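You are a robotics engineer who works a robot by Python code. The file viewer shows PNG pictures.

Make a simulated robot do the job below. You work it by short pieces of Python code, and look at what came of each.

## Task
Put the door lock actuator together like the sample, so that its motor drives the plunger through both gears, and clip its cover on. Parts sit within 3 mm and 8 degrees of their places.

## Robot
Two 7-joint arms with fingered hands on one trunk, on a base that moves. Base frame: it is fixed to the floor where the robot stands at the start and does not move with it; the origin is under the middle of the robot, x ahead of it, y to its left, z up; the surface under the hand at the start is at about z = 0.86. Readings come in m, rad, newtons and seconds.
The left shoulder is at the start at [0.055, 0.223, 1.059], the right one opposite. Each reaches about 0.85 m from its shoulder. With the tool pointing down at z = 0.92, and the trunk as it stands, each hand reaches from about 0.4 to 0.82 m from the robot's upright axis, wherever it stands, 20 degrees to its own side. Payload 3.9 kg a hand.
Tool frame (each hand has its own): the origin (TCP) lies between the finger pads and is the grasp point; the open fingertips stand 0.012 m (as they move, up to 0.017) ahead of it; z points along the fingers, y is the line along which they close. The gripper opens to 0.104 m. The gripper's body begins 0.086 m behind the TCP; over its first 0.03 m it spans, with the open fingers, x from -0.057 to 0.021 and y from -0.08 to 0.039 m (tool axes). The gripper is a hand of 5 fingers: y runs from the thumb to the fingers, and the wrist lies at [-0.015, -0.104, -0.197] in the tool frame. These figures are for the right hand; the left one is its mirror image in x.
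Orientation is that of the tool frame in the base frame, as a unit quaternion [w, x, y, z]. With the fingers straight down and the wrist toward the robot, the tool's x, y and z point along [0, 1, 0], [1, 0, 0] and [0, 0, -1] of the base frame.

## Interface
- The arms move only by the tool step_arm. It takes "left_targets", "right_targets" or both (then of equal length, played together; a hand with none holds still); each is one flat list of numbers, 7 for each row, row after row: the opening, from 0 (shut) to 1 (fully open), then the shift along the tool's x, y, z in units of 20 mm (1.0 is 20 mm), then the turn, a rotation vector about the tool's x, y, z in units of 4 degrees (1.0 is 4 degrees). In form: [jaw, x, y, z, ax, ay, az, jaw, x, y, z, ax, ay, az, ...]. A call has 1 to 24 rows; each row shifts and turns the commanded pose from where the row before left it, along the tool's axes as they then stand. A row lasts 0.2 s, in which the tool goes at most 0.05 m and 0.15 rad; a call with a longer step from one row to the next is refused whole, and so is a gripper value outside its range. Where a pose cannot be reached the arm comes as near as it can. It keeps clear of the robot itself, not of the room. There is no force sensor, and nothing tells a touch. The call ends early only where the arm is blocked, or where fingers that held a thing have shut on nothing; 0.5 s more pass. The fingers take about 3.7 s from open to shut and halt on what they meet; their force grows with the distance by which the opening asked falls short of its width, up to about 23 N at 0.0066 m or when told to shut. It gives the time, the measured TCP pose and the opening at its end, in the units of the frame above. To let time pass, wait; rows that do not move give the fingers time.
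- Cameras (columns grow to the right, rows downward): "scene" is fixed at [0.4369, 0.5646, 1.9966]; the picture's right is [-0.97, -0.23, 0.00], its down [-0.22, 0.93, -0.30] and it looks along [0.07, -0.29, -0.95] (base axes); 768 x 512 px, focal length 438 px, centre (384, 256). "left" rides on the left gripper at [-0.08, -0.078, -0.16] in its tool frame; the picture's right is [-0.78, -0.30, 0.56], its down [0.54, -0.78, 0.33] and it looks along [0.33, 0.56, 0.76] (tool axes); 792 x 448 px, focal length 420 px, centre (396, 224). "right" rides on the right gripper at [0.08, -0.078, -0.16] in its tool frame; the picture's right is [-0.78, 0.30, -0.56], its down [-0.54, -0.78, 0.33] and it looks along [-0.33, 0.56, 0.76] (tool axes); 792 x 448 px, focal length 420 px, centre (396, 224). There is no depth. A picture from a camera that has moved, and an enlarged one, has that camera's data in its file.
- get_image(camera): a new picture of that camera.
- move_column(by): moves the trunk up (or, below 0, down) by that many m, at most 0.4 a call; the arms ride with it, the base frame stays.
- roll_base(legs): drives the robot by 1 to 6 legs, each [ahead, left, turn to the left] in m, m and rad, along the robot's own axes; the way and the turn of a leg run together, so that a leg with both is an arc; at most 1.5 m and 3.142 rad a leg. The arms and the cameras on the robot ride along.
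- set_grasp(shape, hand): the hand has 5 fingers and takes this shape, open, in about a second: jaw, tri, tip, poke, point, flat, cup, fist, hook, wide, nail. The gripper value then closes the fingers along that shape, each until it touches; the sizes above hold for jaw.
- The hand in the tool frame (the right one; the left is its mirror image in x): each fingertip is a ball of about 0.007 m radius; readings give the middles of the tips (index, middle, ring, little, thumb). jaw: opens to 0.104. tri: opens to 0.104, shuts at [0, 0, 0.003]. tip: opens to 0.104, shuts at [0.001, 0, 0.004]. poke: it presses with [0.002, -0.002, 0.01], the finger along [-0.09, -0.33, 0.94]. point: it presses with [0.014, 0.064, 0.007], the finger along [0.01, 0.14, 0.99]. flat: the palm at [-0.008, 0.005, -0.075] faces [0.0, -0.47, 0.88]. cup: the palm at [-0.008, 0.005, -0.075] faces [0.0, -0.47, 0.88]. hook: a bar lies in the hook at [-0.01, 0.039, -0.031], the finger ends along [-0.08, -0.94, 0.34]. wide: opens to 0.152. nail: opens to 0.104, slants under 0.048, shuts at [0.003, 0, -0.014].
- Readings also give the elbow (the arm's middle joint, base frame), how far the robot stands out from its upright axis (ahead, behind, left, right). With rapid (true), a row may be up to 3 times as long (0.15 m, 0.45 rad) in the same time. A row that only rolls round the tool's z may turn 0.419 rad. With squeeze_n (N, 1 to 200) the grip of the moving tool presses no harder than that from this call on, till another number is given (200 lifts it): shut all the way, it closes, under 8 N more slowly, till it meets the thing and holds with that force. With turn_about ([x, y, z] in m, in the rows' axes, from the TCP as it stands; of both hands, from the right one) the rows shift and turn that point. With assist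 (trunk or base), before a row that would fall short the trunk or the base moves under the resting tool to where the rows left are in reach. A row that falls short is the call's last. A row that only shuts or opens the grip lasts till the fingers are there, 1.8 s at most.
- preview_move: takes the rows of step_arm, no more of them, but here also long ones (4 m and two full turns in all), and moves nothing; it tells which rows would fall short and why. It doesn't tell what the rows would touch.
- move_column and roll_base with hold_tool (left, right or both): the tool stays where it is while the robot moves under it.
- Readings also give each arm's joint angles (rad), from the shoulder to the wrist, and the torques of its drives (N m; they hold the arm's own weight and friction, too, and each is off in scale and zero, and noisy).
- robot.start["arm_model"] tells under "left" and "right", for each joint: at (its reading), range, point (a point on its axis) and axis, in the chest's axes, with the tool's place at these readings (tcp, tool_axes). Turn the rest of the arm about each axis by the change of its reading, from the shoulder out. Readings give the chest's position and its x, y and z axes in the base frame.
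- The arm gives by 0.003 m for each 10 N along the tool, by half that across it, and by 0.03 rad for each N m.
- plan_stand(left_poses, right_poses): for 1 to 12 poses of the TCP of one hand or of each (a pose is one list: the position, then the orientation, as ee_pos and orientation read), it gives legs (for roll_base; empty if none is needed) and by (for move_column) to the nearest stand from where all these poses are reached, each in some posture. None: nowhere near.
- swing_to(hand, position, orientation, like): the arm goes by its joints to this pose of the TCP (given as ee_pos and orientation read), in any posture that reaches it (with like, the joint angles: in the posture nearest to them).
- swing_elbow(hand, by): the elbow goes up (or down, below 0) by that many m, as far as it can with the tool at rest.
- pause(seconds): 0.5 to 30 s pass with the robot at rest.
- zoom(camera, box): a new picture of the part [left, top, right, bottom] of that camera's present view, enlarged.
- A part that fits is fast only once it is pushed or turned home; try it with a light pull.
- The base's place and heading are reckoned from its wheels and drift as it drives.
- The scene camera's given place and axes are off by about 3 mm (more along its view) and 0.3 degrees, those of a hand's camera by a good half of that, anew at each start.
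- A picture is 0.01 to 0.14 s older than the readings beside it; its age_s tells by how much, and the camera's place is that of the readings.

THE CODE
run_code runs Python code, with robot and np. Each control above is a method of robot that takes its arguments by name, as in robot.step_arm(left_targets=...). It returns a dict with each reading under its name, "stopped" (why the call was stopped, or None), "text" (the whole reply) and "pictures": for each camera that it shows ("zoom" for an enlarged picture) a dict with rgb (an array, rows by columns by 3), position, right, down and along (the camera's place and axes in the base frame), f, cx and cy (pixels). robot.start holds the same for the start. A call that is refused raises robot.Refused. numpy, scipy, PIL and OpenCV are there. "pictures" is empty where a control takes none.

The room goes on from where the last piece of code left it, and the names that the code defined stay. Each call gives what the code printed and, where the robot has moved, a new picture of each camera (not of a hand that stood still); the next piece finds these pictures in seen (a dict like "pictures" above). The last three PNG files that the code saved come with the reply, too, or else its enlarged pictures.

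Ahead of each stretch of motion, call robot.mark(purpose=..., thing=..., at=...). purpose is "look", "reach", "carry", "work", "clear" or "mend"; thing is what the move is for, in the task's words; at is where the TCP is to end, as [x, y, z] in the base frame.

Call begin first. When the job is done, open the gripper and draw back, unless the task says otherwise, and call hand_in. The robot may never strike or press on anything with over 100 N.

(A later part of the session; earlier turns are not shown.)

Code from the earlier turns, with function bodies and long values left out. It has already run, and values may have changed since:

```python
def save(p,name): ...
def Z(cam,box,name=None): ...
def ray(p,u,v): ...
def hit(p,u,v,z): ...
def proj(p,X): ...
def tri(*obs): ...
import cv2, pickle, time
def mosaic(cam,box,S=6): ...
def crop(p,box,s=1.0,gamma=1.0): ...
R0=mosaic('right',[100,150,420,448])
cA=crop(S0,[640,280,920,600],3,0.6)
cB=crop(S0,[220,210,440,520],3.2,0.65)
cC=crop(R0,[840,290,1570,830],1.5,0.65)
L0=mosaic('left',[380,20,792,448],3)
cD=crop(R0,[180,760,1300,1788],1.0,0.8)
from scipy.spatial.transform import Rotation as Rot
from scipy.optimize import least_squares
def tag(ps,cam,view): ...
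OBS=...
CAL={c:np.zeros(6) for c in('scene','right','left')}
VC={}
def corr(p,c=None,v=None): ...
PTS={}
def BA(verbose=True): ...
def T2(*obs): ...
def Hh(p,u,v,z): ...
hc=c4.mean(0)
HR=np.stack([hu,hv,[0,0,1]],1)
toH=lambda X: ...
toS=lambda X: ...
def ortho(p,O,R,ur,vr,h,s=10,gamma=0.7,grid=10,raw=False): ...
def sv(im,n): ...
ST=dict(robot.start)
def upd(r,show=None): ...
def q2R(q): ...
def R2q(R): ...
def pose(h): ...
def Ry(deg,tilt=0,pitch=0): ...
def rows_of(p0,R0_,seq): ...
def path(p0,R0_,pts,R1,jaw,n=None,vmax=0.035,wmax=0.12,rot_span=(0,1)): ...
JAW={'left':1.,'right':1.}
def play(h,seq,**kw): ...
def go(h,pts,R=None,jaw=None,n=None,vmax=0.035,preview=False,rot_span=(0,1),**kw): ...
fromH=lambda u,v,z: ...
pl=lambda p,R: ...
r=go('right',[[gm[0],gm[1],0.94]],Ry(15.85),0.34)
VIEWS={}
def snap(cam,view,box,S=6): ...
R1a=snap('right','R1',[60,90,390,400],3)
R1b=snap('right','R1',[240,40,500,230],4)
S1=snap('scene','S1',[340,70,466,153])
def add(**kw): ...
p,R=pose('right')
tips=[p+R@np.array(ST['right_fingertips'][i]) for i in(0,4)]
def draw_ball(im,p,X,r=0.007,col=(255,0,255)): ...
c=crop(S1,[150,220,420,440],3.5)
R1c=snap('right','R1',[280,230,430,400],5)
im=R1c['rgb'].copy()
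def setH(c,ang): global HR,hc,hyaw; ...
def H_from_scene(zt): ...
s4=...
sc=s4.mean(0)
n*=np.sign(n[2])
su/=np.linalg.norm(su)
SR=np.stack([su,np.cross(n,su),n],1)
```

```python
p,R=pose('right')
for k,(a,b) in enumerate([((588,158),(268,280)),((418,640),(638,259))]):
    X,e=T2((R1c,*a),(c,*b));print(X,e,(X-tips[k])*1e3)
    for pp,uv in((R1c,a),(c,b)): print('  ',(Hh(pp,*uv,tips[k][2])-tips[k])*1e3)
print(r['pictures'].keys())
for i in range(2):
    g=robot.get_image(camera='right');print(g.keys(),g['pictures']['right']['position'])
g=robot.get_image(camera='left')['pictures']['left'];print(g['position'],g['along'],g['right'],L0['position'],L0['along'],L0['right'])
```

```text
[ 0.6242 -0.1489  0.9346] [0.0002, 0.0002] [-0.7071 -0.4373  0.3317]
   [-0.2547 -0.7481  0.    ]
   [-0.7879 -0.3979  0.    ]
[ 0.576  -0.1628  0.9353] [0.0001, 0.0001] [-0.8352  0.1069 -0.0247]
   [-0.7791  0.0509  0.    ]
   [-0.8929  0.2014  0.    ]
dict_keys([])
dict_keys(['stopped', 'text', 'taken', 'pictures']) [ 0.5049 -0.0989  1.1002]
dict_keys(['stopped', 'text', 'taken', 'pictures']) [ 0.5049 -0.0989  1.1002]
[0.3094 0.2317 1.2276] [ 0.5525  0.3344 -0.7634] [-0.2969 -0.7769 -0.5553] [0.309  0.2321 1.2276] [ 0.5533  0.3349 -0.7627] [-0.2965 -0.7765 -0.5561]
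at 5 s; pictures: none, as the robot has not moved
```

```python
def camR(q): return np.stack([q['right'],q['down'],q['along']],1)
def orth(M): U,_,Vt=np.linalg.svd(M);return U@Vt
al=np.array([-0.3345,0.5556,0.7612]);ri=np.array([-0.7755,0.2965,-0.5572]);MR={'right':orth(np.stack([ri,np.cross(al,ri),al],1))}
al=al*[-1,1,1];ri=ri*[1,-1,-1];MR['left']=orth(np.stack([ri,np.cross(al,ri),al],1))
q=corr(R1c);MT={'right':camR(q).T@(p+[-0.0007,-0.0002,0]-q['position'])}
def est(pic):
    h=pic['cam'];q=corr(pic);q0=corr(pic,np.zeros(6))
    return q['position']+camR(q)@MT[h],camR(q0)@MR[h].T
CMD={'right':est(R1c),'left':pose('left')}
def play(h,seq,**kw):
    r=robot.step_arm(**{h+'_targets':rows_of(*CMD[h],seq)},**kw);JAW[h]=seq[-1][2];CMD[h]=seq[-1][:2];upd(r,h)
    p,R=pose(h);print(' reading-aim mm',((p-CMD[h][0])*1e3).round(1),'deg',np.degrees(Rot.from_matrix(R@CMD[h][1].T).as_rotvec()).round(2))
    if r.get('stopped'): CMD[h]=pose(h)
    return r
def go(h,pts,R=None,jaw=None,n=None,vmax=0.035,preview=False,rot_span=(0,1),**kw):
    p0,R0_=CMD[h];seq=path(p0,R0_,pts,R0_ if R is None else R,JAW[h] if jaw is None else jaw,n,vmax,rot_span=rot_span)
    if preview: print(len(seq),robot.preview_move(**{h+'_targets':rows_of(p0,R0_,seq)})['text']);return seq
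    return play(h,seq,**kw)
def grip(h,j,n=1,**kw): return play(h,[(*CMD[h],j)]*n,**kw)
def mark(purpose,thing,at): robot.mark(purpose=purpose,thing=thing,at=[float(v) for v in at])
a=np.radians(8.6);gm=fromH(18.5+4.8*np.cos(a),102.7+4.8*np.sin(a),-2-2.0+4.1);print(gm,CMD['right'])
mark('reach','motor',gm)
go('right',[gm+[0,0,0.03],gm],Ry(hyaw+8.6,0,-2),n=6)
R2=snap('right','R2',[320,230,452,380],6);save(R2,'a.png')
S2=snap('scene','S2',[330,85,458,170]);save(crop(S2,[190,130,470,400],3,0.8),'b.png')
```

```text
[ 0.6039 -0.1567  0.8763] (array([ 0.6002, -0.156 ,  0.9389]), array([[-0.2746,  0.9615, -0.0026],
       [ 0.9615,  0.2746, -0.0006],
       [ 0.0001, -0.0027, -1.    ]]))
t 6.2 right [ 0.6056 -0.1547  0.8776] yaw 15.84 z-axis [ 0.0296  0.0127 -0.9995] w 0.0335 
 tips [[0.0005, 0.0251, 0.0046], [-0.0086, -0.0043, -0.047], [-0.0252, -0.0068, -0.0555], [-0.0357, -0.0071, -0.0617], [-0.0002, -0.0251, 0.0036]] 
 q [1.747, 0.757, -1.552, 1.7, -2.005, 1.077, -2.367] tau [13.53, -0.42, 7.12, -1.6, -0.57, -0.88, 0.07]
 reading-aim mm [1.7 2.  1.3] deg [ 0.18  0.23 -0.  ]
at 6 s; pictures: scene, right, a.png, b.png
```

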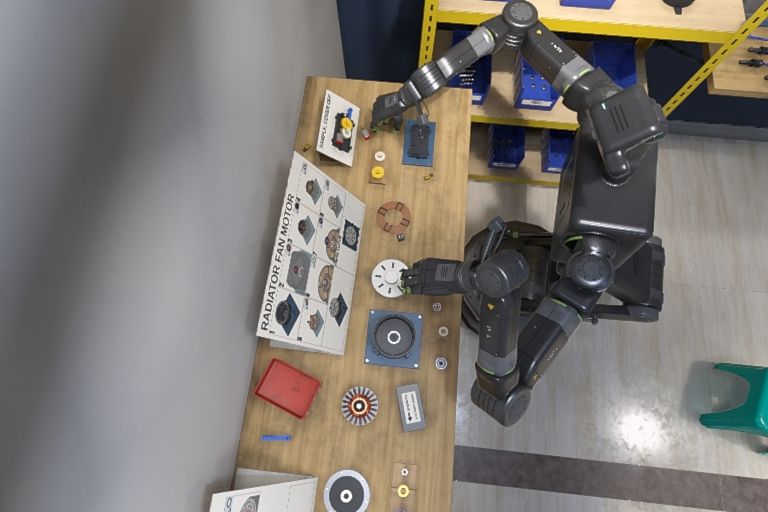

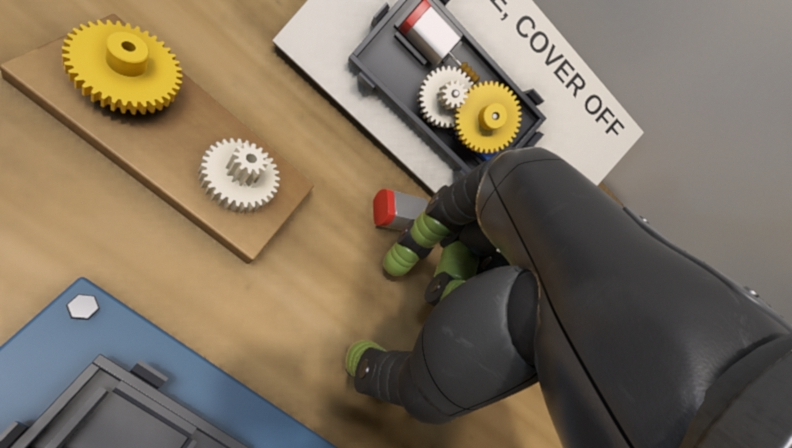

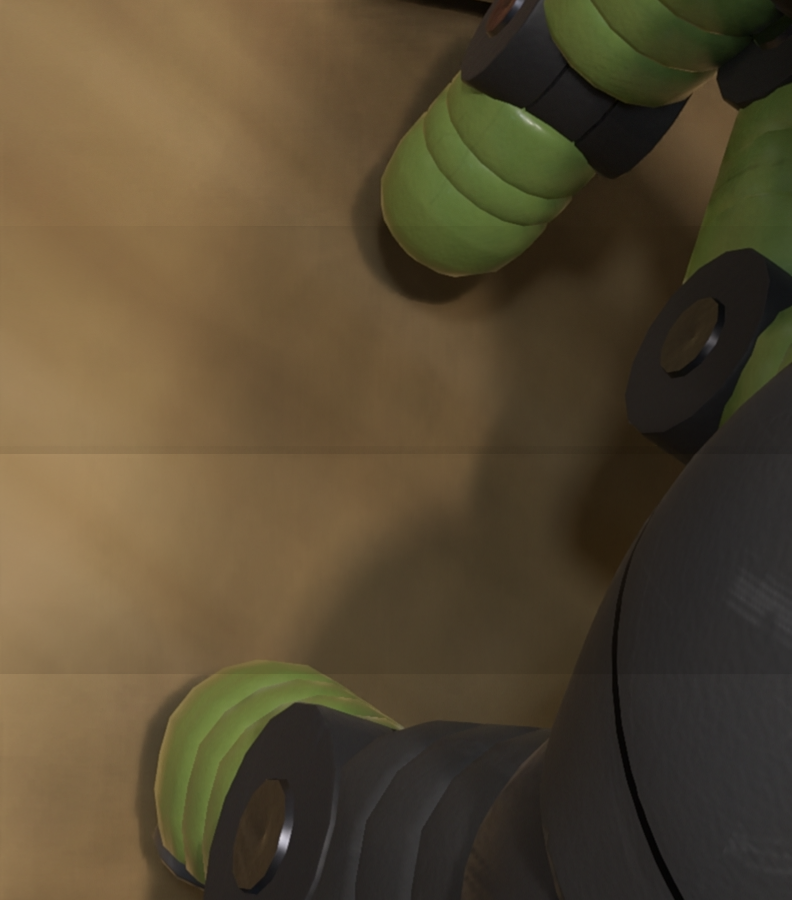

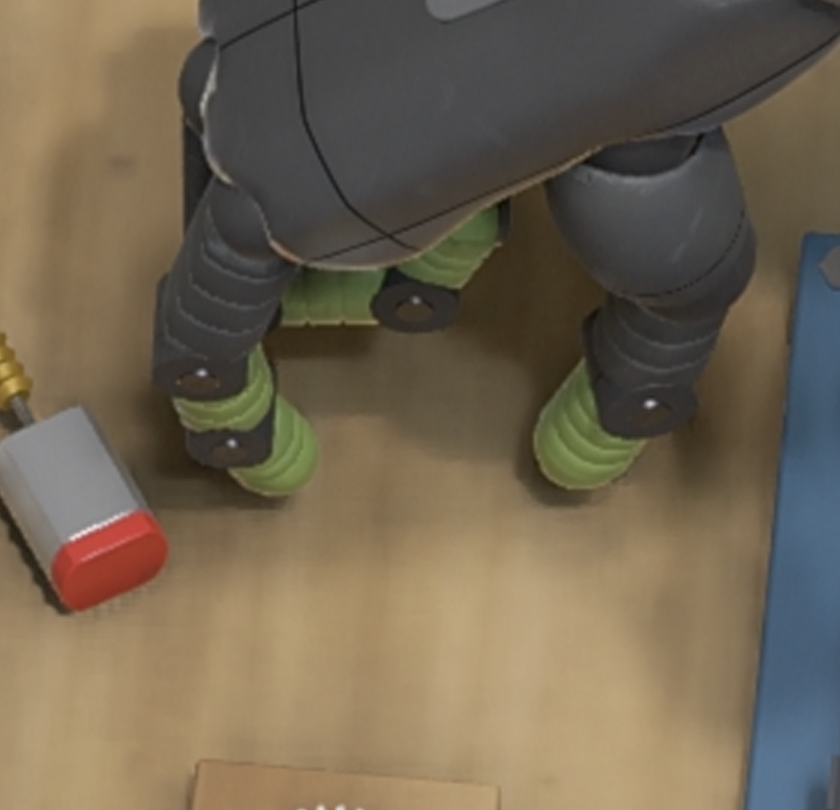

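```python
seq=path(*est(R1c),[gm+[0,0,0.03],gm],Ry(hyaw+8.6,0,-2),0.34,6);print(np.array(rows_of(*est(R1c),seq)).reshape(-1,7))
R2a=snap('right','R2',[50,20,530,400],2);save(R2a,'a.png')
for k in('Y','W','boltFL','hFL','sY','sW','card4','sNL'):print(k,proj(corr(R2a),PTS[k]))
S2=snap('scene','S2',[318,85,446,170])
sv(ortho(S2,hc,HR,(-40,70),(110,230),-2,8,0.7),'b.png')
for k in('card3','card4','sW','sY','sNL'):print(k,toH(PTS[k]))
```

```text
[[ 0.34   -0.0115  0.0239  0.2309 -0.0399 -0.0002  0.0015]
 [ 0.34   -0.0252  0.0512  0.5782 -0.0996 -0.0004  0.0039]
 [ 0.34   -0.0251  0.0457  0.7535 -0.1295 -0.0006  0.005 ]
 [ 0.34   -0.0158  0.0201  0.7549 -0.1295 -0.0006  0.005 ]
 [ 0.34   -0.0055 -0.0034  0.581  -0.0996 -0.0004  0.0039]
 [ 0.34   -0.0005 -0.0065  0.2323 -0.0399 -0.0002  0.0015]]
Y [156.2969  48.9276]
W [402.1664 272.8171]
boltFL [ 66.6074 568.4231]
hFL [101.6974 662.9022]
sY [891.3555 187.4363]
sW [810.314  143.4742]
card4 [444.4677  38.2336]
sNL [596.7239  71.1199]
card3 [ 99.2236 189.8185  -9.3658]
card4 [-100.3352  189.3035   -9.6542]
sW [-12.3892 204.1315  37.4687]
sY [ 10.7443 206.4207  44.1476]
sNL [-65.2586 198.7857  10.2282]
at 6 s; pictures: a.png, b.png
```

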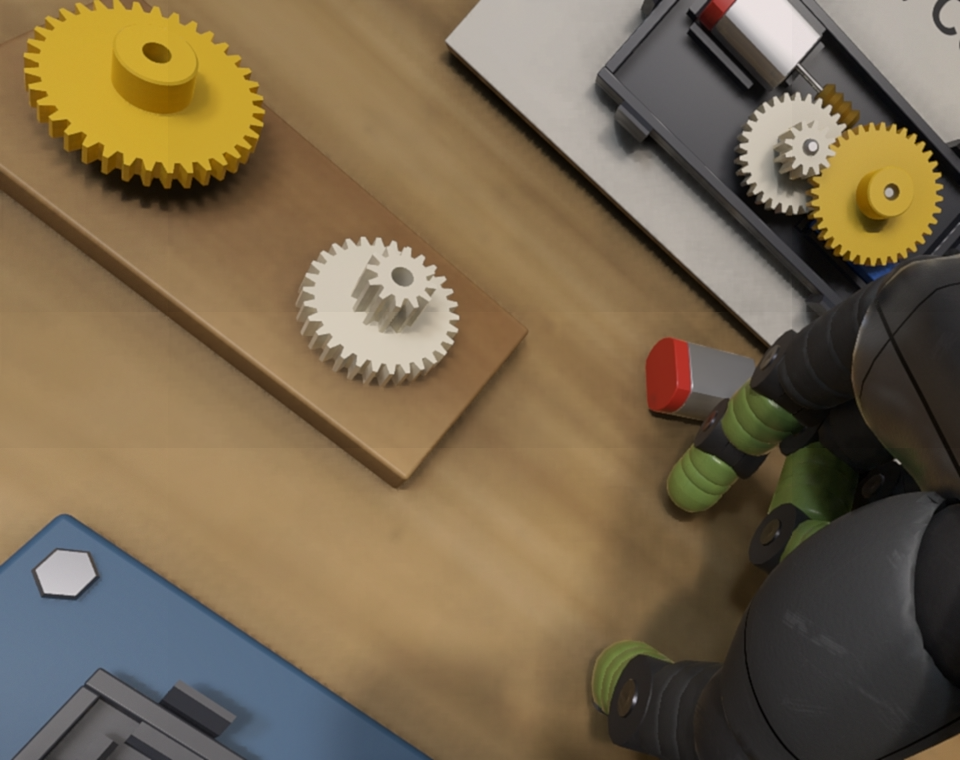

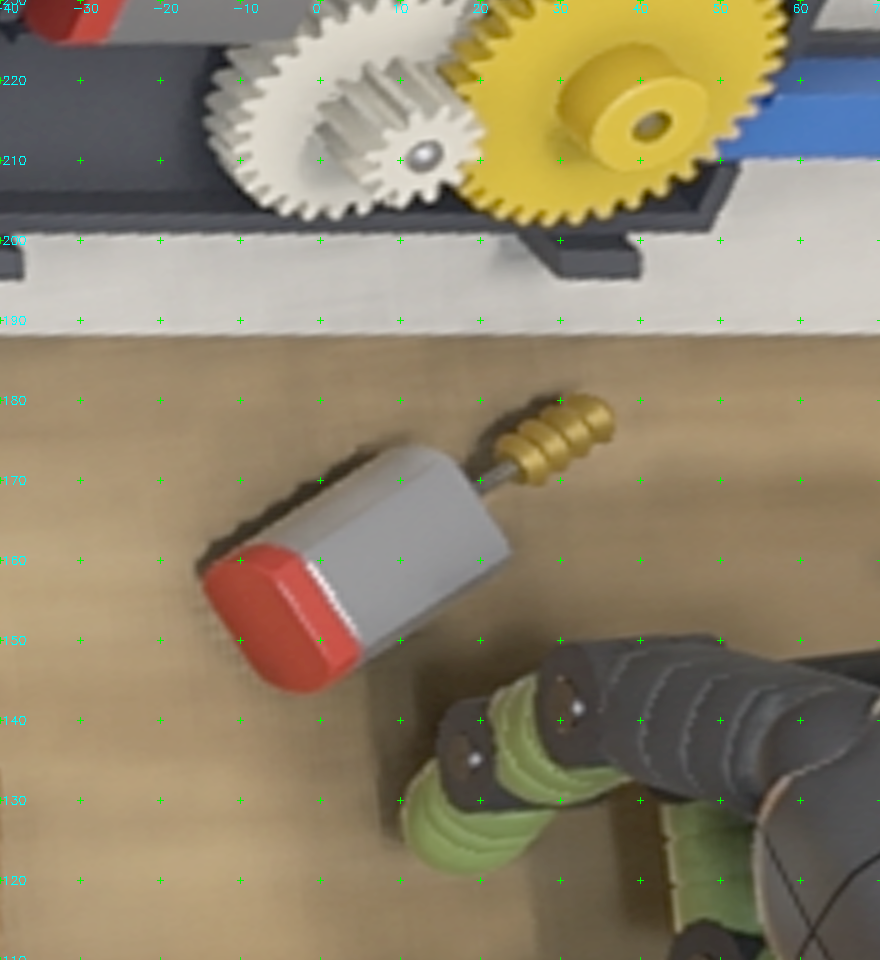

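```python
add(Y=(R2a,156.5,52.5),W=(R2a,402,276.5),boltFL=(R2a,65.5,573.5),hFL=(R2a,101,668),sY=(R2a,891,191),sW=(R2a,810,147),card4=(R2a,444,42),sNL=(R2a,597,75))
BA(False);H_from_scene(PTS['boltFL'][2]+0.0071)
pe,Re=est(R2a);print(pe,CMD['right'][0],{k:(v*1e3).round(2) for k,v in VC.items()},CAL)
c2=crop(VIEWS['S2'][0],[190,130,470,400],3,0.8)
for k,a,b in [('iDIP',(229,446),(708,425)),('iPIP',(200,380),(768,358)),('mDIP',(415,307),(772,533)),('tIP',(650,410),(626,696))]:
    X,e=T2((c2,*a),(R2a,*b));print(k,Re.T@(X-pe)*1e3,e)
# side views in tool y-z plane
Rs=np.stack([Re[:,1],-Re[:,2],np.cross(Re[:,1],-Re[:,2])],1)
sv(np.hstack([ortho(VIEWS['S2'][0],pe,Rs,(-60,60),(-20,100),h,5,0.6) for h in(0,12)]),'a.png')
for q in [(-38,-31.5,5),(38,-31.5,5),(0,-28,0),(0,-22.8,5),(0,-12.8,17.7),(23,-19.5,12),(23,-7,21.5),(81,-18,3.8)]:print(q,toH(sc+SR@np.array(q)*1e-3))
```

```text
[ 0.4983 -0.1472  0.8755] 7.266681516423645 [[-53.0695  27.9079   0.    ]
 [ 52.7771  27.9342   0.    ]
 [ 52.9371 -27.9342   0.    ]
 [-52.6447 -27.9079   0.    ]]
[ 0.6032 -0.1568  0.8757] [ 0.6039 -0.1567  0.8763] {'L0': array([ 0.  ,  0.02, -0.01,  0.06, -0.06,  0.18]), 'R0': array([-0.13,  0.02,  0.08, -0.11, -0.54, -0.46]), 'S': array([0., 0., 0., 0., 0., 0.]), 'R1': array([ 0.14,  0.2 , -0.08, -0.77,  0.26,  0.4 ]), 'R2': array([-0.02, -0.2 ,  0.03,  0.75,  0.19, -0.13])} {'scene': array([-0.0007,  0.0004, -0.0122, -0.001 , -0.0011, -0.0003]), 'right': array([ 0.    ,  0.0006,  0.0012, -0.0012, -0.0008, -0.0018]), 'left': array([ 0.    ,  0.0005, -0.0005,  0.0005, -0.0005,  0.0017])}
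iDIP [ 7.6699 33.1541 -8.6225] [0.0006, 0.0006]
iPIP [ 12.1504  38.3489 -34.3544] [0.0003, 0.0003]
mDIP [ -2.5588   3.104  -31.8524] [0.0002, 0.0002]
tIP [  9.4937 -35.244  -19.1327] [0.0006, 0.0006]
(-38, -31.5, 5) [-50.871  193.0498  12.4568]
(38, -31.5, 5) [ 25.1282 193.2773  12.176 ]
(0, -28, 0) [-12.895  199.0517  10.7103]
(0, -22.8, 5) [-12.8709 199.8524  17.8796]
(0, -12.8, 17.7) [-12.8099 199.4198  34.0381]
(23, -19.5, 12) [ 10.1624 197.9823  25.2865]
(23, -7, 21.5) [ 10.2083 201.5181  40.5835]
(81, -18, 3.8) [ 68.1228 204.5527  19.727 ]
at 6 s; pictures: a.png
```

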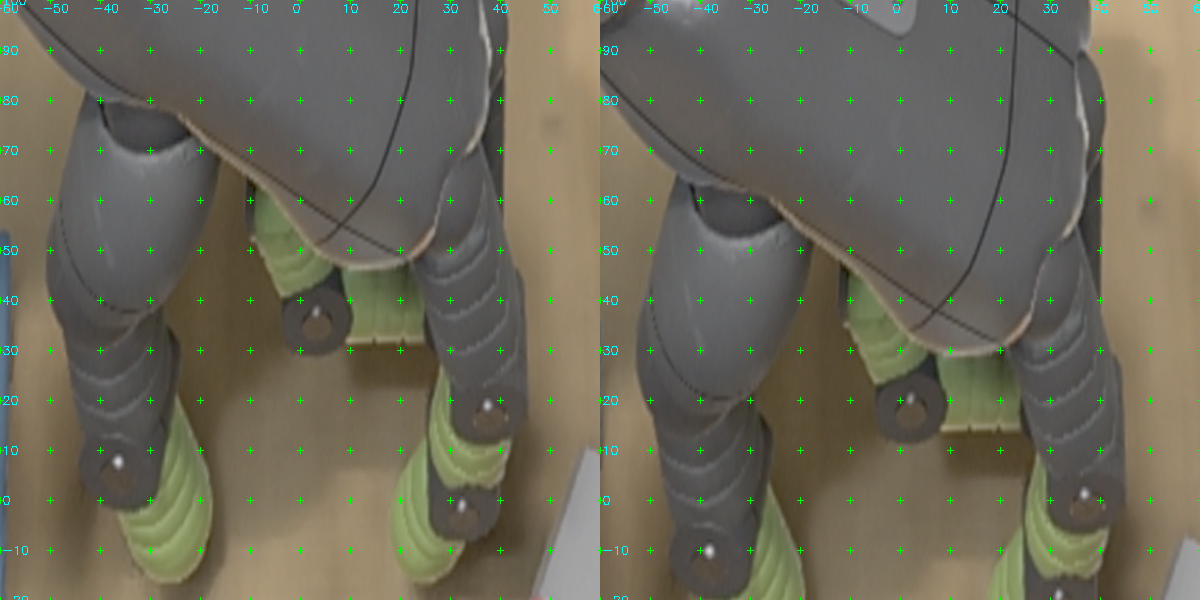

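```python
from scipy.spatial import cKDTree
def box_pts(u,v,z,st=1.5):
    g=np.meshgrid(*[np.linspace(a,b,max(2,int((b-a)/st)+1)) for a,b in(u,v,z)]);return np.stack([x.ravel() for x in g],1)
def cyl_pts(c,r,z):
    P=box_pts((-r,r),(-r,r),z,1.0);return P[np.hypot(P[:,0],P[:,1])<=r+.3]+[c[0],c[1],0]
HOUS=np.vstack([box_pts((-53,53),(25.5,28),(-9,0)),box_pts((-53,53),(-28,-25.5),(-9,0)),box_pts((-53,-50.5),(-28,28),(-9,0)),box_pts((50.5,53),(-5,28),(-9,0)),box_pts((50.5,53),(-28,-16.5),(-9,0))]+
 [box_pts((s*38-5,s*38+5),(t*30.3-2,t*30.3+2),(-9,5)) for s in(1,-1) for t in(1,-1)]+[box_pts((-57,-53),(-5,5),(-9,5)),box_pts((53,57),(8,18),(-9,5))])
SAMP=np.vstack([HOUS,cyl_pts((0,-6.5),16.3,(-3,5)),cyl_pts((0,-6.5),6.4,(5,17.7)),cyl_pts((23.1,-.5),19,(7,12.5)),cyl_pts((23.1,-.5),6.4,(12,21.5)),box_pts((-88,112),(-47.4,72),(-9,-8.6),2),box_pts((50,88),(-18,-4),(-6,4)),box_pts((-43,-16),(1.5,22),(0,9))])
SW=sc+SAMP*1e-3@SR.T;KS=cKDTree(SW)
def hand_model(w,side=1):
    d=(w-33.5)/2
    ch=[[(0.5,25.1+d,4.6,7),(1,33.2+.85*d,-8.6,8.5),(4,38.3+.5*d,-34.4,10),(6,28,-70,11)],
        [(-9,-4,-47,7),(-10,3,-32,8.5),(-11,30,-32,10),(-11,28,-72,11)],[(-25,-7,-55,7),(-27,0,-38,8.5),(-28,28,-36,10),(-28,26,-74,11)],[(-36,-7,-62,7),(-40,2,-47,8),(-44,24,-45,9.5),(-46,22,-78,11)],
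        [(0,-25.1-d,3.6,7.5),(0,-35.2-.7*d,-19,10),(3,-35-.4*d,-50,16)]]
    out=np.vstack([np.linspace(a,b,10) for c_ in ch for a,b in zip(c_[:-1],c_[1:])])*1e-3;out[:,0]*=side;return out
def clear(K,p,R,w,side=1):
    M=hand_model(w,side);d,i=K.query(p+M[:,:3]@R.T);d=d-M[:,3];k=d.argmin();return round(d[k]*1e3,1),(M[k,:3]*1e3).round()
def tcp_for(mid,R): return mid-R@np.array([0.00015,0,0.0041])
KH=cKDTree(hc+HOUS*1e-3@HR.T)
sv(np.hstack([ortho(pp,hc,HR,(-20,40),(135,190),-2,9,0.7,5) for pp in(S2,R2a)]),'a.png')
for tilt in(0,15,20,25,30):
  for dy in(0,-8):
    R=Ry(hyaw+33+dy,-tilt,-2);R_=Ry(hyaw+dy,-tilt,-2)
    print(tilt,dy,R[:,2],clear(KS,tcp_for(fromH(12.7,162.5,-4),R),R,28),clear(KH,tcp_for(fromH(-24.8,11.65,6.8),R_),R_,17))
```

```text
0 0 [ 0.0266  0.0226 -0.9994] (np.float64(-2.8), array([-28.,  28., -36.])) (np.float64(-0.1), array([ 0., 17.,  5.]))
0 -8 [ 0.0295  0.0186 -0.9994] (np.float64(-1.9), array([  4.,  37., -34.])) (np.float64(-0.1), array([ 0., 17.,  5.]))
15 0 [ 0.1938 -0.1748 -0.9653] (np.float64(-1.9), array([-28.,  28., -36.])) (np.float64(-0.2), array([ 0., 17.,  5.]))
15 -8 [ 0.1676 -0.2001 -0.9653] (np.float64(-0.5), array([-28.,  28., -36.])) (np.float64(-0.2), array([ 0., 17.,  5.]))
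20 0 [ 0.2476 -0.2383 -0.9391] (np.float64(0.7), array([-28.,  28., -36.])) (np.float64(-0.2), array([ 0., 17.,  5.]))
20 -8 [ 0.212  -0.2704 -0.9391] (np.float64(0.5), array([-28.,  28., -36.])) (np.float64(-0.2), array([ 0., 17.,  5.]))
25 0 [ 0.2996 -0.2997 -0.9058] (np.float64(2.8), array([ 0., 22.,  5.])) (np.float64(-0.2), array([ 0., 17.,  5.]))
25 -8 [ 0.255  -0.3385 -0.9058] (np.float64(1.4), array([ 0., 22.,  5.])) (np.float64(-0.3), array([ 0., 17.,  5.]))
30 0 [ 0.3496 -0.3587 -0.8655] (np.float64(2.8), array([ 0., 22.,  5.])) (np.float64(-0.3), array([ 0., 17.,  5.]))
30 -8 [ 0.2963 -0.4039 -0.8655] (np.float64(1.4), array([ 0., 22.,  5.])) (np.float64(-0.3), array([ 0., 17.,  5.]))
at 6 s; pictures: a.png
```

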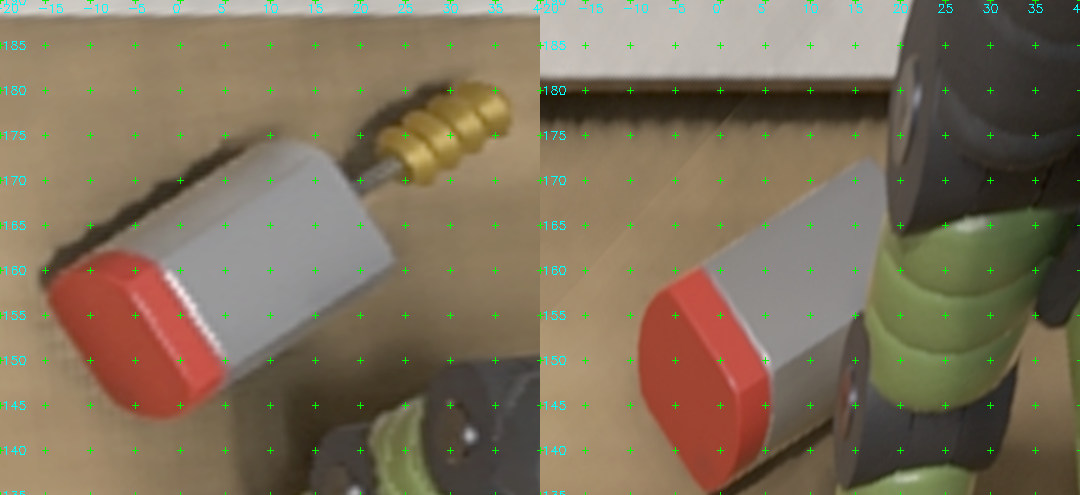

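```python
Rm=Ry(hyaw+33,-30,-2);gm=tcp_for(fromH(12.7,162.4,-4),Rm);p0=CMD['right'][0]
pts=[p0+[0,0,0.04],gm+[-0.008,0,0.045],gm+[0,0,0.016]]
seq=go('right',pts,Rm,0.29,n=10,preview=True,rot_span=(0.05,0.8))
print([(clear(KS,p_,R_,30)[0],toH(p_).round()) for p_,R_,_ in seq])
if min(clear(KS,p_,R_,30)[0] for p_,R_,_ in seq)>3:
    mark('mend','motor',gm)
    play('right',seq)
    R3=snap('right','R3',[290,130,490,400],4);save(R3,'a.png')
    S3=snap('scene','S3',[318,85,446,170]);save(S3,'b.png')
```

```text
10 every row is in reach
right fingertips at the last pose, as now bent (base frame): [[0.681, -0.121, 0.89], [0.646, -0.128, 0.938], [0.65, -0.138, 0.954], [0.653, -0.144, 0.964], [0.643, -0.154, 0.889]]
[(np.float64(48.7), array([ 23., 104.,   4.])), (np.float64(50.4), array([ 23., 104.,  11.])), (np.float64(52.4), array([ 22., 106.,  23.])), (np.float64(51.4), array([ 21., 112.,  35.])), (np.float64(43.0), array([ 17., 125.,  42.])), (np.float64(30.6), array([ 14., 139.,  42.])), (np.float64(17.9), array([ 12., 151.,  35.])), (np.float64(10.1), array([ 11., 158.,  26.])), (np.float64(8.1), array([ 11., 160.,  18.])), (np.float64(7.9), array([ 11., 161.,  16.]))]
t 8.5 right [ 0.6597 -0.1366  0.8933] yaw 41.3 z-axis [ 0.3512 -0.3563 -0.8659] w 0.0304 
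 tips [[0.0001, 0.023, 0.0033], [-0.0089, -0.0038, -0.0476], [-0.0252, -0.0068, -0.0555], [-0.0357, -0.0071, -0.0617], [-0.0004, -0.0226, 0.0033]] 
 q [1.819, 0.588, -1.663, 1.587, -2.203, 1.021, -2.817] tau [15.44, -0.75, 6.85, -1.88, -0.67, -0.7, 0.0]
 reading-aim mm [0.1 1.3 2.1] deg [ 0.15 -0.09  0.04]
at 8 s; pictures: scene, right, a.png, b.png
```

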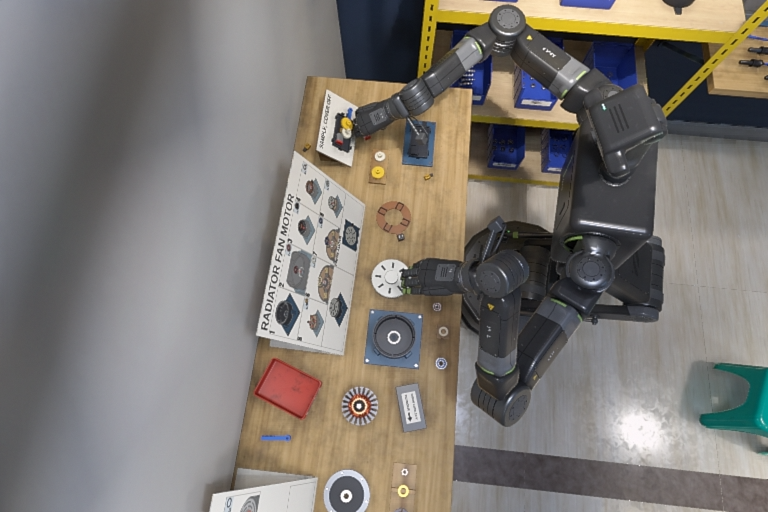

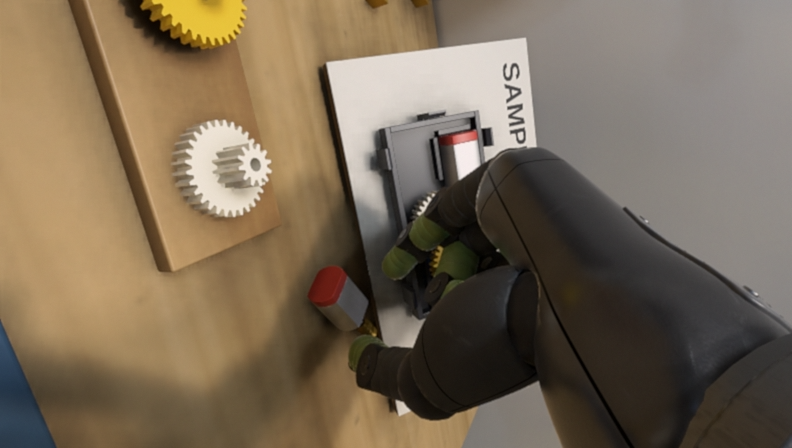

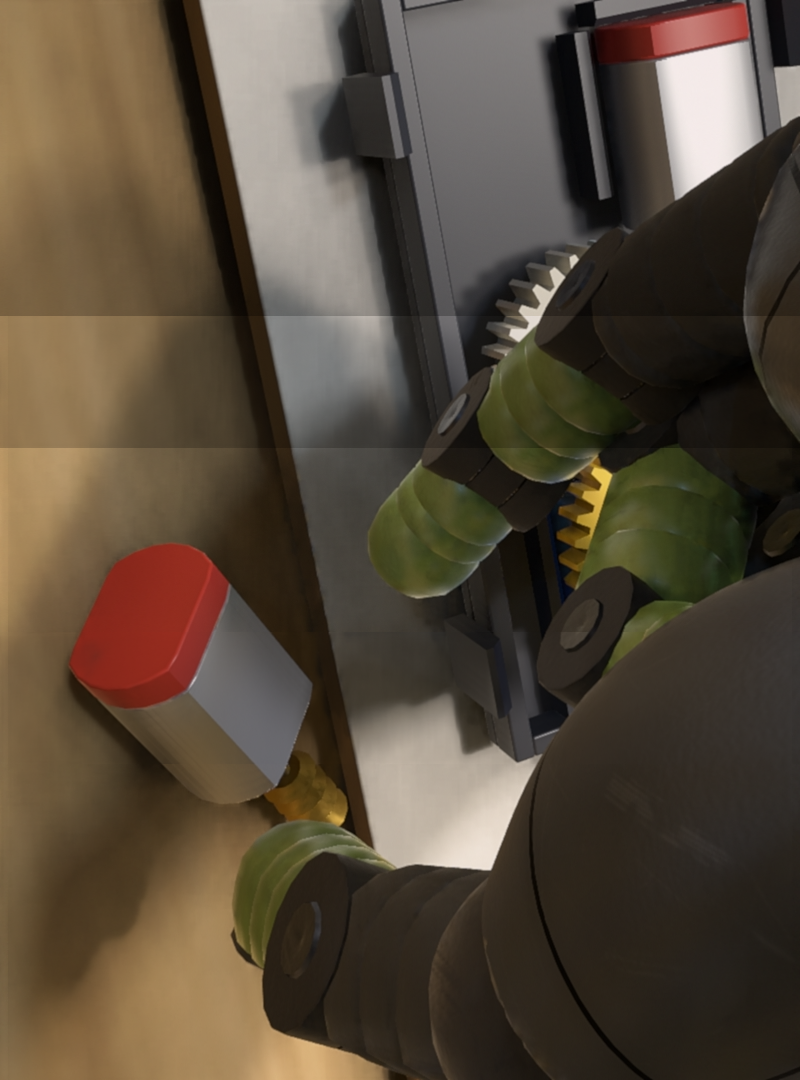

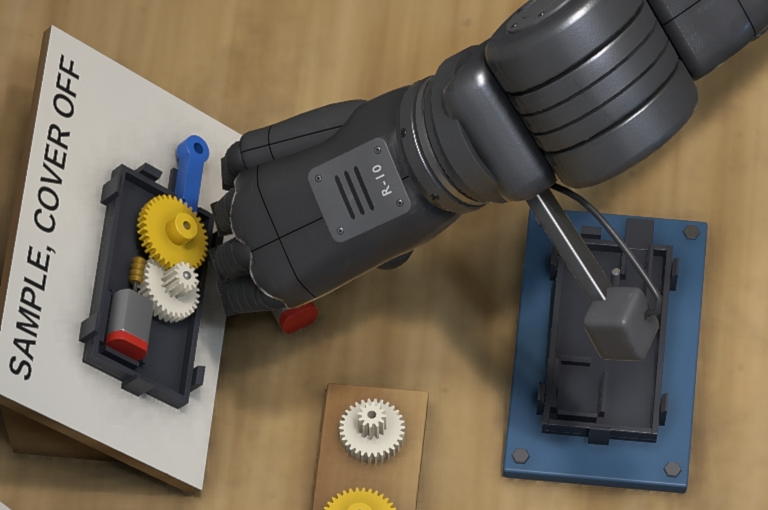

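```python
R3a=snap('right','R3',[150,20,546,360],2)
R3a=crop(R3a,[0,0,792,680],1.5);save(R3a,'a.png')
for k in('W','card4','card1','sNL','sFL'):print(k,proj(corr(R3a),PTS[k]))
print(est(R3a)[0],CMD['right'][0])
for q in [(312,685),(273,789),(231,586),(189,690)]:print(toH(Hh(R3,*q,hc[2]-0.002)))
```

```text
W [307.651  425.5716]
card4 [522.0068 121.7672]
card1 [1125.7469   46.4819]
sNL [698.7317 320.0499]
sFL [982.1025 266.1627]
[ 0.6601 -0.1392  0.8915] [ 0.6596 -0.1379  0.8912]
[ 17.3498 173.2012  -2.    ]
[ 25.0586 160.8957  -2.    ]
[ -1.143  161.3199  -2.    ]
[  6.5144 149.7693  -2.    ]
at 8 s; pictures: a.png
```

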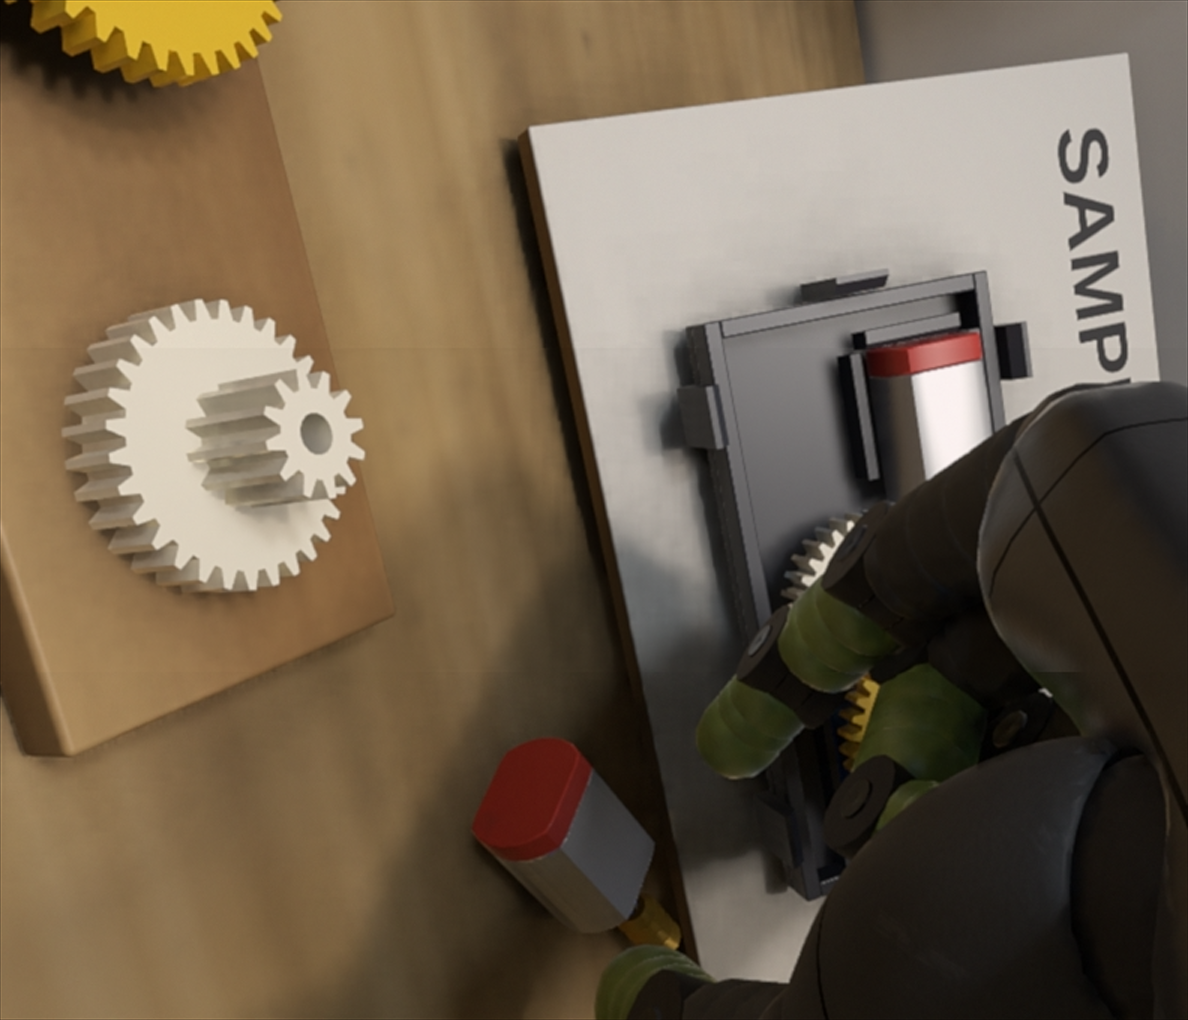

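```python
import inspect
add(W=(R3a,316.5,433),card4=(R3a,528,127),card1=(R3a,1128,53),sNL=(R3a,704,323),sFL=(R3a,986,271))
OBS['m1']=[(R3,231,586),(R2a,689,343)];OBS['m2']=[(R3,189,690),(R2a,692,392)]
def BA(verbose=True,PV=np.array([.0006,.0006,.0006,.002,.002,.002])):
    names=[n for n in OBS if len({o[0]['view'] for o in OBS[n]})>1]
    views=sorted({o[0]['view'] for n in names for o in OBS[n]}-{'S'})
    cams=list(CAL)
    x0=np.concatenate([CAL[c] for c in cams]+[VC.get(v,np.zeros(6)) for v in views]+[T2(*OBS[n])[0] for n in names])
    pri={'scene':np.array([.003,.003,.008,.005,.005,.005]),'right':np.array([.0015,.0015,.003,.003,.003,.003])};pri['left']=pri['right']
    def unpack(x):
        C={c:x[6*i:6*i+6] for i,c in enumerate(cams)};V={v:x[18+6*i:24+6*i] for i,v in enumerate(views)};V['S']=np.zeros(6)
        return C,V,x[18+6*len(views):].reshape(-1,3)
    ob=[(i,o) for i,n in enumerate(names) for o in OBS[n]]
    I=np.array([i for i,o in ob]);Rn=np.array([orth(camR(o[0])) for i,o in ob]);Pn=np.array([o[0]['position'] for i,o in ob])
    uv=np.array([[(o[1]-o[0]['cx'])/o[0]['f'],(o[2]-o[0]['cy'])/o[0]['f']] for i,o in ob]);sg=np.array([(0.13 if o[0]['cam']=='scene' else 0.3)/420 for i,o in ob])
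    def res(x):
        C,V,P=unpack(x);c=np.array([C[o[0]['cam']]+V[o[0]['view']] for i,o in ob])
        d=np.einsum('nij,ni->nj',Rn,P[I]-Pn)-c[:,:3];d=Rot.from_rotvec(c[:,3:]).inv().apply(d)
        return np.concatenate([((d[:,:2]/d[:,2:]-uv)/sg[:,None]).ravel()]+[C[c]/pri[c] for c in cams]+[V[v]/PVS.get(v,PV) for v in views])
    s=least_squares(res,x0,x_scale=0.001,loss='soft_l1',f_scale=2)
    C,V,P=unpack(s.x);CAL.update(C);VC.update(V);PTS.update(dict(zip(names,P)))
    sd=np.sqrt(np.diag(np.linalg.inv(s.jac.T@s.jac)));Cs,Vs,Ps=unpack(sd)
    H_from_scene(PTS['boltFL'][2]+0.0071)
    if verbose:
        for c in C: print(c,(C[c]*1e3).round(1),'+-',(Cs[c]*1e3).round(1))
        for v in views[-4:]: print(v,(V[v]*1e3).round(2))
    k=0
    for n,X,sx in zip(names,P,Ps):
        m=2*len(OBS[n])
        if abs(s.fun[k:k+m]).max()>1.8: print('  resid',n,s.fun[k:k+m].round(1))
        k+=m
PVS={}
def H_from_scene(zt):
    c4=np.array([Hh(cA,*q,zt) for q in [(211,702),(266,140),(602,169),(555,731)]])
    hu=(c4[1]-c4[0]+c4[2]-c4[3]);setH(c4.mean(0),np.degrees(np.arctan2(hu[1],hu[0]))+90);print('H',hc,hyaw)
BA()
for k in('m1','m2','W','Y','hFL'):print(k,toH(PTS[k]))
zt_=(PTS['m1'][2]+PTS['m2'][2])/2
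for q in [(312,685),(273,789),(231,586),(189,690)]:print(toH(Hh(R3,*q,zt_)))
pe,Re=est(R3);print(pe,CMD['right'][0])
im=R3['rgb'].copy()
for i in(0,4):
    X=pe+Re@np.array(ST['right_fingertips'][i]);print(toH(X));draw_ball(im,R3,X)
sv(im[450:,:600],'a.png')
```

```text
H [ 0.4991 -0.147   0.8765] 7.292407547970839
scene [ -0.6   0.1 -12.9  -1.   -1.8  -0.5] +- [2.6 2.5 3.5 2.2 2.2 2.5]
right [ 0.7 -0.3  0.8 -0.2 -0.5 -2.2] +- [1.1 1.1 1.8 2.1 2.2 2.3]
left [ 0.   0.1 -0.4  0.7 -0.5  1. ] +- [1.5 1.3 2.1 2.6 2.9 2.6]
R0 [-0.22  0.01  0.19 -0.45 -0.86 -0.45]
R1 [ 0.29  0.24 -0.03 -0.49  0.28  0.24]
R2 [ 0.04 -0.16  0.16  1.6   0.73 -0.51]
R3 [ 0.   -0.13 -0.28 -0.63 -0.37 -0.21]
m1 [ -1.3917 161.9866  -3.2031]
m2 [  5.9737 149.3447  -2.5152]
W [-62.3939 110.1388  10.1169]
Y [-118.4691  109.9252   14.907 ]
hFL [-52.9674  27.8598  -0.2549]
[ 17.0561 173.4731  -2.8592]
[ 24.8274 161.0861  -2.8592]
[ -1.5712 161.4965  -2.8592]
[  6.147  149.8696  -2.8592]
[ 0.66   -0.1382  0.8924] [ 0.6596 -0.1379  0.8912]
[  0.043  180.64    13.7013]
[ 25.906  143.0992  12.5171]
at 8 s; pictures: a.png
```

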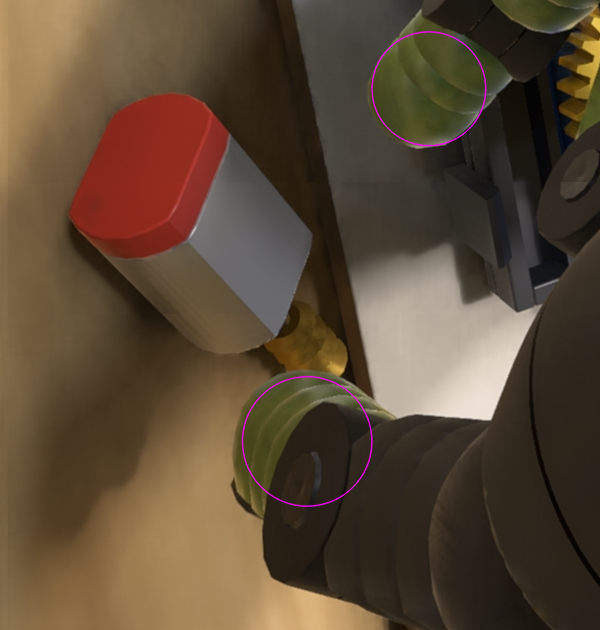

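```python
CMD['right']=(pe,CMD['right'][1])
dH=lambda u,v,z:HR@np.array([u,v,z])*1e-3
gm=pe+dH(0.3,0.4,-17.8);mark('reach','motor',gm)
go('right',[gm],n=4)
g=robot.get_image(camera='right')['pictures']['right'];tag([g],'right','tmp')
red=(g['rgb'][...,0].astype(int)-g['rgb'][...,1]>50)&(g['rgb'][...,1]<60);red[:200]=False
ys,xs=np.nonzero(red);print(xs.mean(),ys.mean(),proj(corr(g),fromH(-1,153.5,-8)))
if np.linalg.norm(proj(corr(g),fromH(-1,153.5,-8))-[xs.mean(),ys.mean()])<10:
    grip('right',0,squeeze_n=9)
R4=snap('right','R4',[300,230,432,380],6);save(crop(R4,[0,0,792,900],1,0.7),'a.png')
```

```text
t 9.7 right [ 0.661  -0.1365  0.8765] yaw 41.45 z-axis [ 0.3541 -0.355  -0.8652] w 0.0302 
 tips [[0.0001, 0.023, 0.0033], [-0.0089, -0.0038, -0.0476], [-0.0252, -0.0068, -0.0555], [-0.0357, -0.0071, -0.0617], [-0.0004, -0.0226, 0.0033]] 
 q [1.787, 0.588, -1.676, 1.588, -2.243, 0.997, -2.793] tau [14.55, 0.17, 6.19, -2.19, -0.8, -0.74, 0.03]
 reading-aim mm [0.6 1.9 1.9] deg [ 0.17 -0.22  0.18]
358.0430247718383 286.15384615384613 [357.3154 288.118 ]
t 11.3 right [ 0.6621 -0.1371  0.8763] yaw 41.3 z-axis [ 0.3512 -0.3563 -0.8659] w 0.0131 
 tips [[0.0016, 0.0128, 0.0041], [-0.0087, -0.0042, -0.0523], [-0.0242, -0.0065, -0.0602], [-0.036, -0.0076, -0.0661], [-0.0004, -0.0156, 0.0032]] 
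 q [1.789, 0.586, -1.676, 1.585, -2.241, 0.998, -2.796] tau [15.01, -1.16, 6.7, -2.24, -0.5, -0.41, 0.04]
 reading-aim mm [1.7 1.3 1.7] deg [ 0.15 -0.09  0.04]
at 11 s; pictures: scene, right, a.png
```

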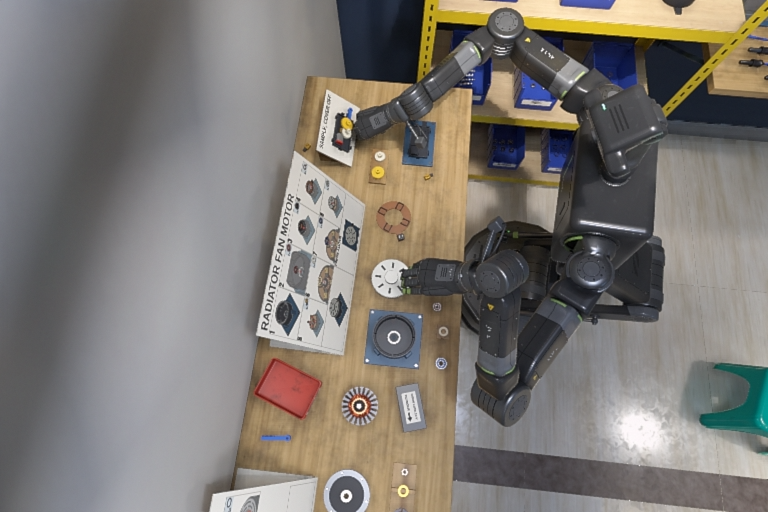

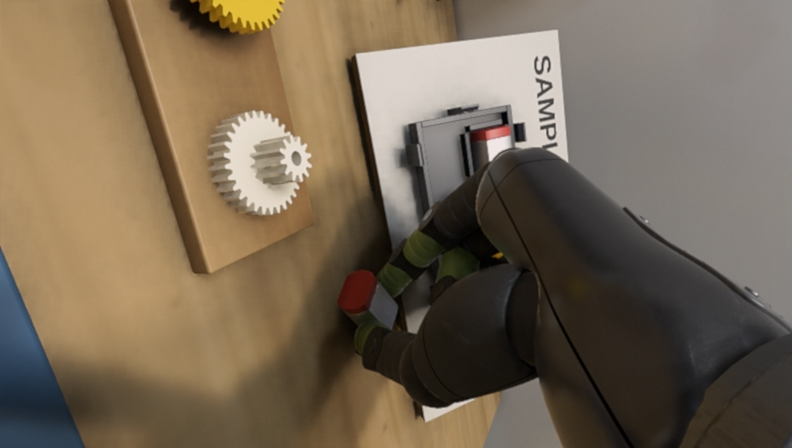

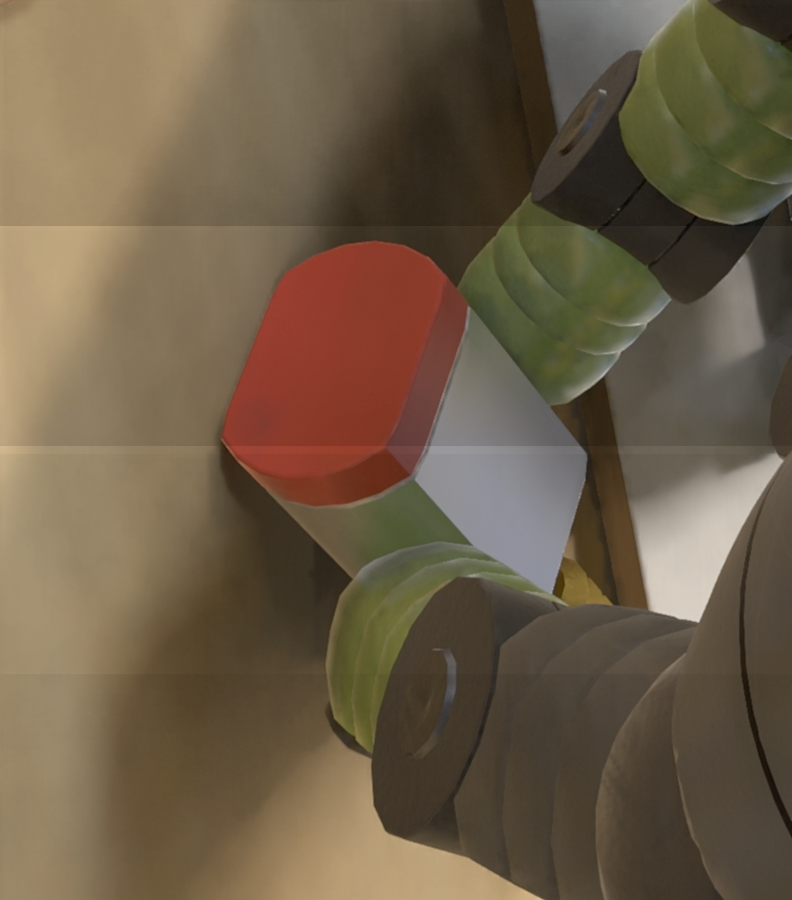

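```python
Rp=Ry(hyaw,-30,-2);pm=tcp_for(fromH(-24.8,13,6.8),Rp)
mark('carry','motor',pm)
go('right',[CMD['right'][0]+[-0.002,0,0.02]],n=4)
R5=snap('right','R5',[300,250,432,324],6);R5=snap('right','R5',[300,230,432,376],6)
sv(np.hstack([crop(pp,[180,180,700,720],1,0.7)['rgb'] for pp in(R4,R5)]),'a.png')
```

```text
STOPPED stopped in row 4 (right hand): the held thing left the tool; the commanded pose is now the measured one
t 12.8 right [ 0.6592 -0.1364  0.8964] yaw 41.38 z-axis [ 0.3508 -0.3578 -0.8654] w 0.0 
 tips [[0.0019, 0.0046, 0.0044], [-0.0083, -0.0044, -0.048], [-0.0244, -0.0072, -0.0544], [-0.0367, -0.0079, -0.061], [-0.0003, -0.0076, 0.0038]] 
 q [1.822, 0.588, -1.662, 1.59, -2.199, 1.025, -2.819] tau [14.98, -0.97, 7.49, -2.07, -0.51, -0.62, 0.03]
 reading-aim mm [0.8 2.  1.8] deg [ 0.02 -0.03  0.11]
at 13 s; pictures: scene, right, a.png
```

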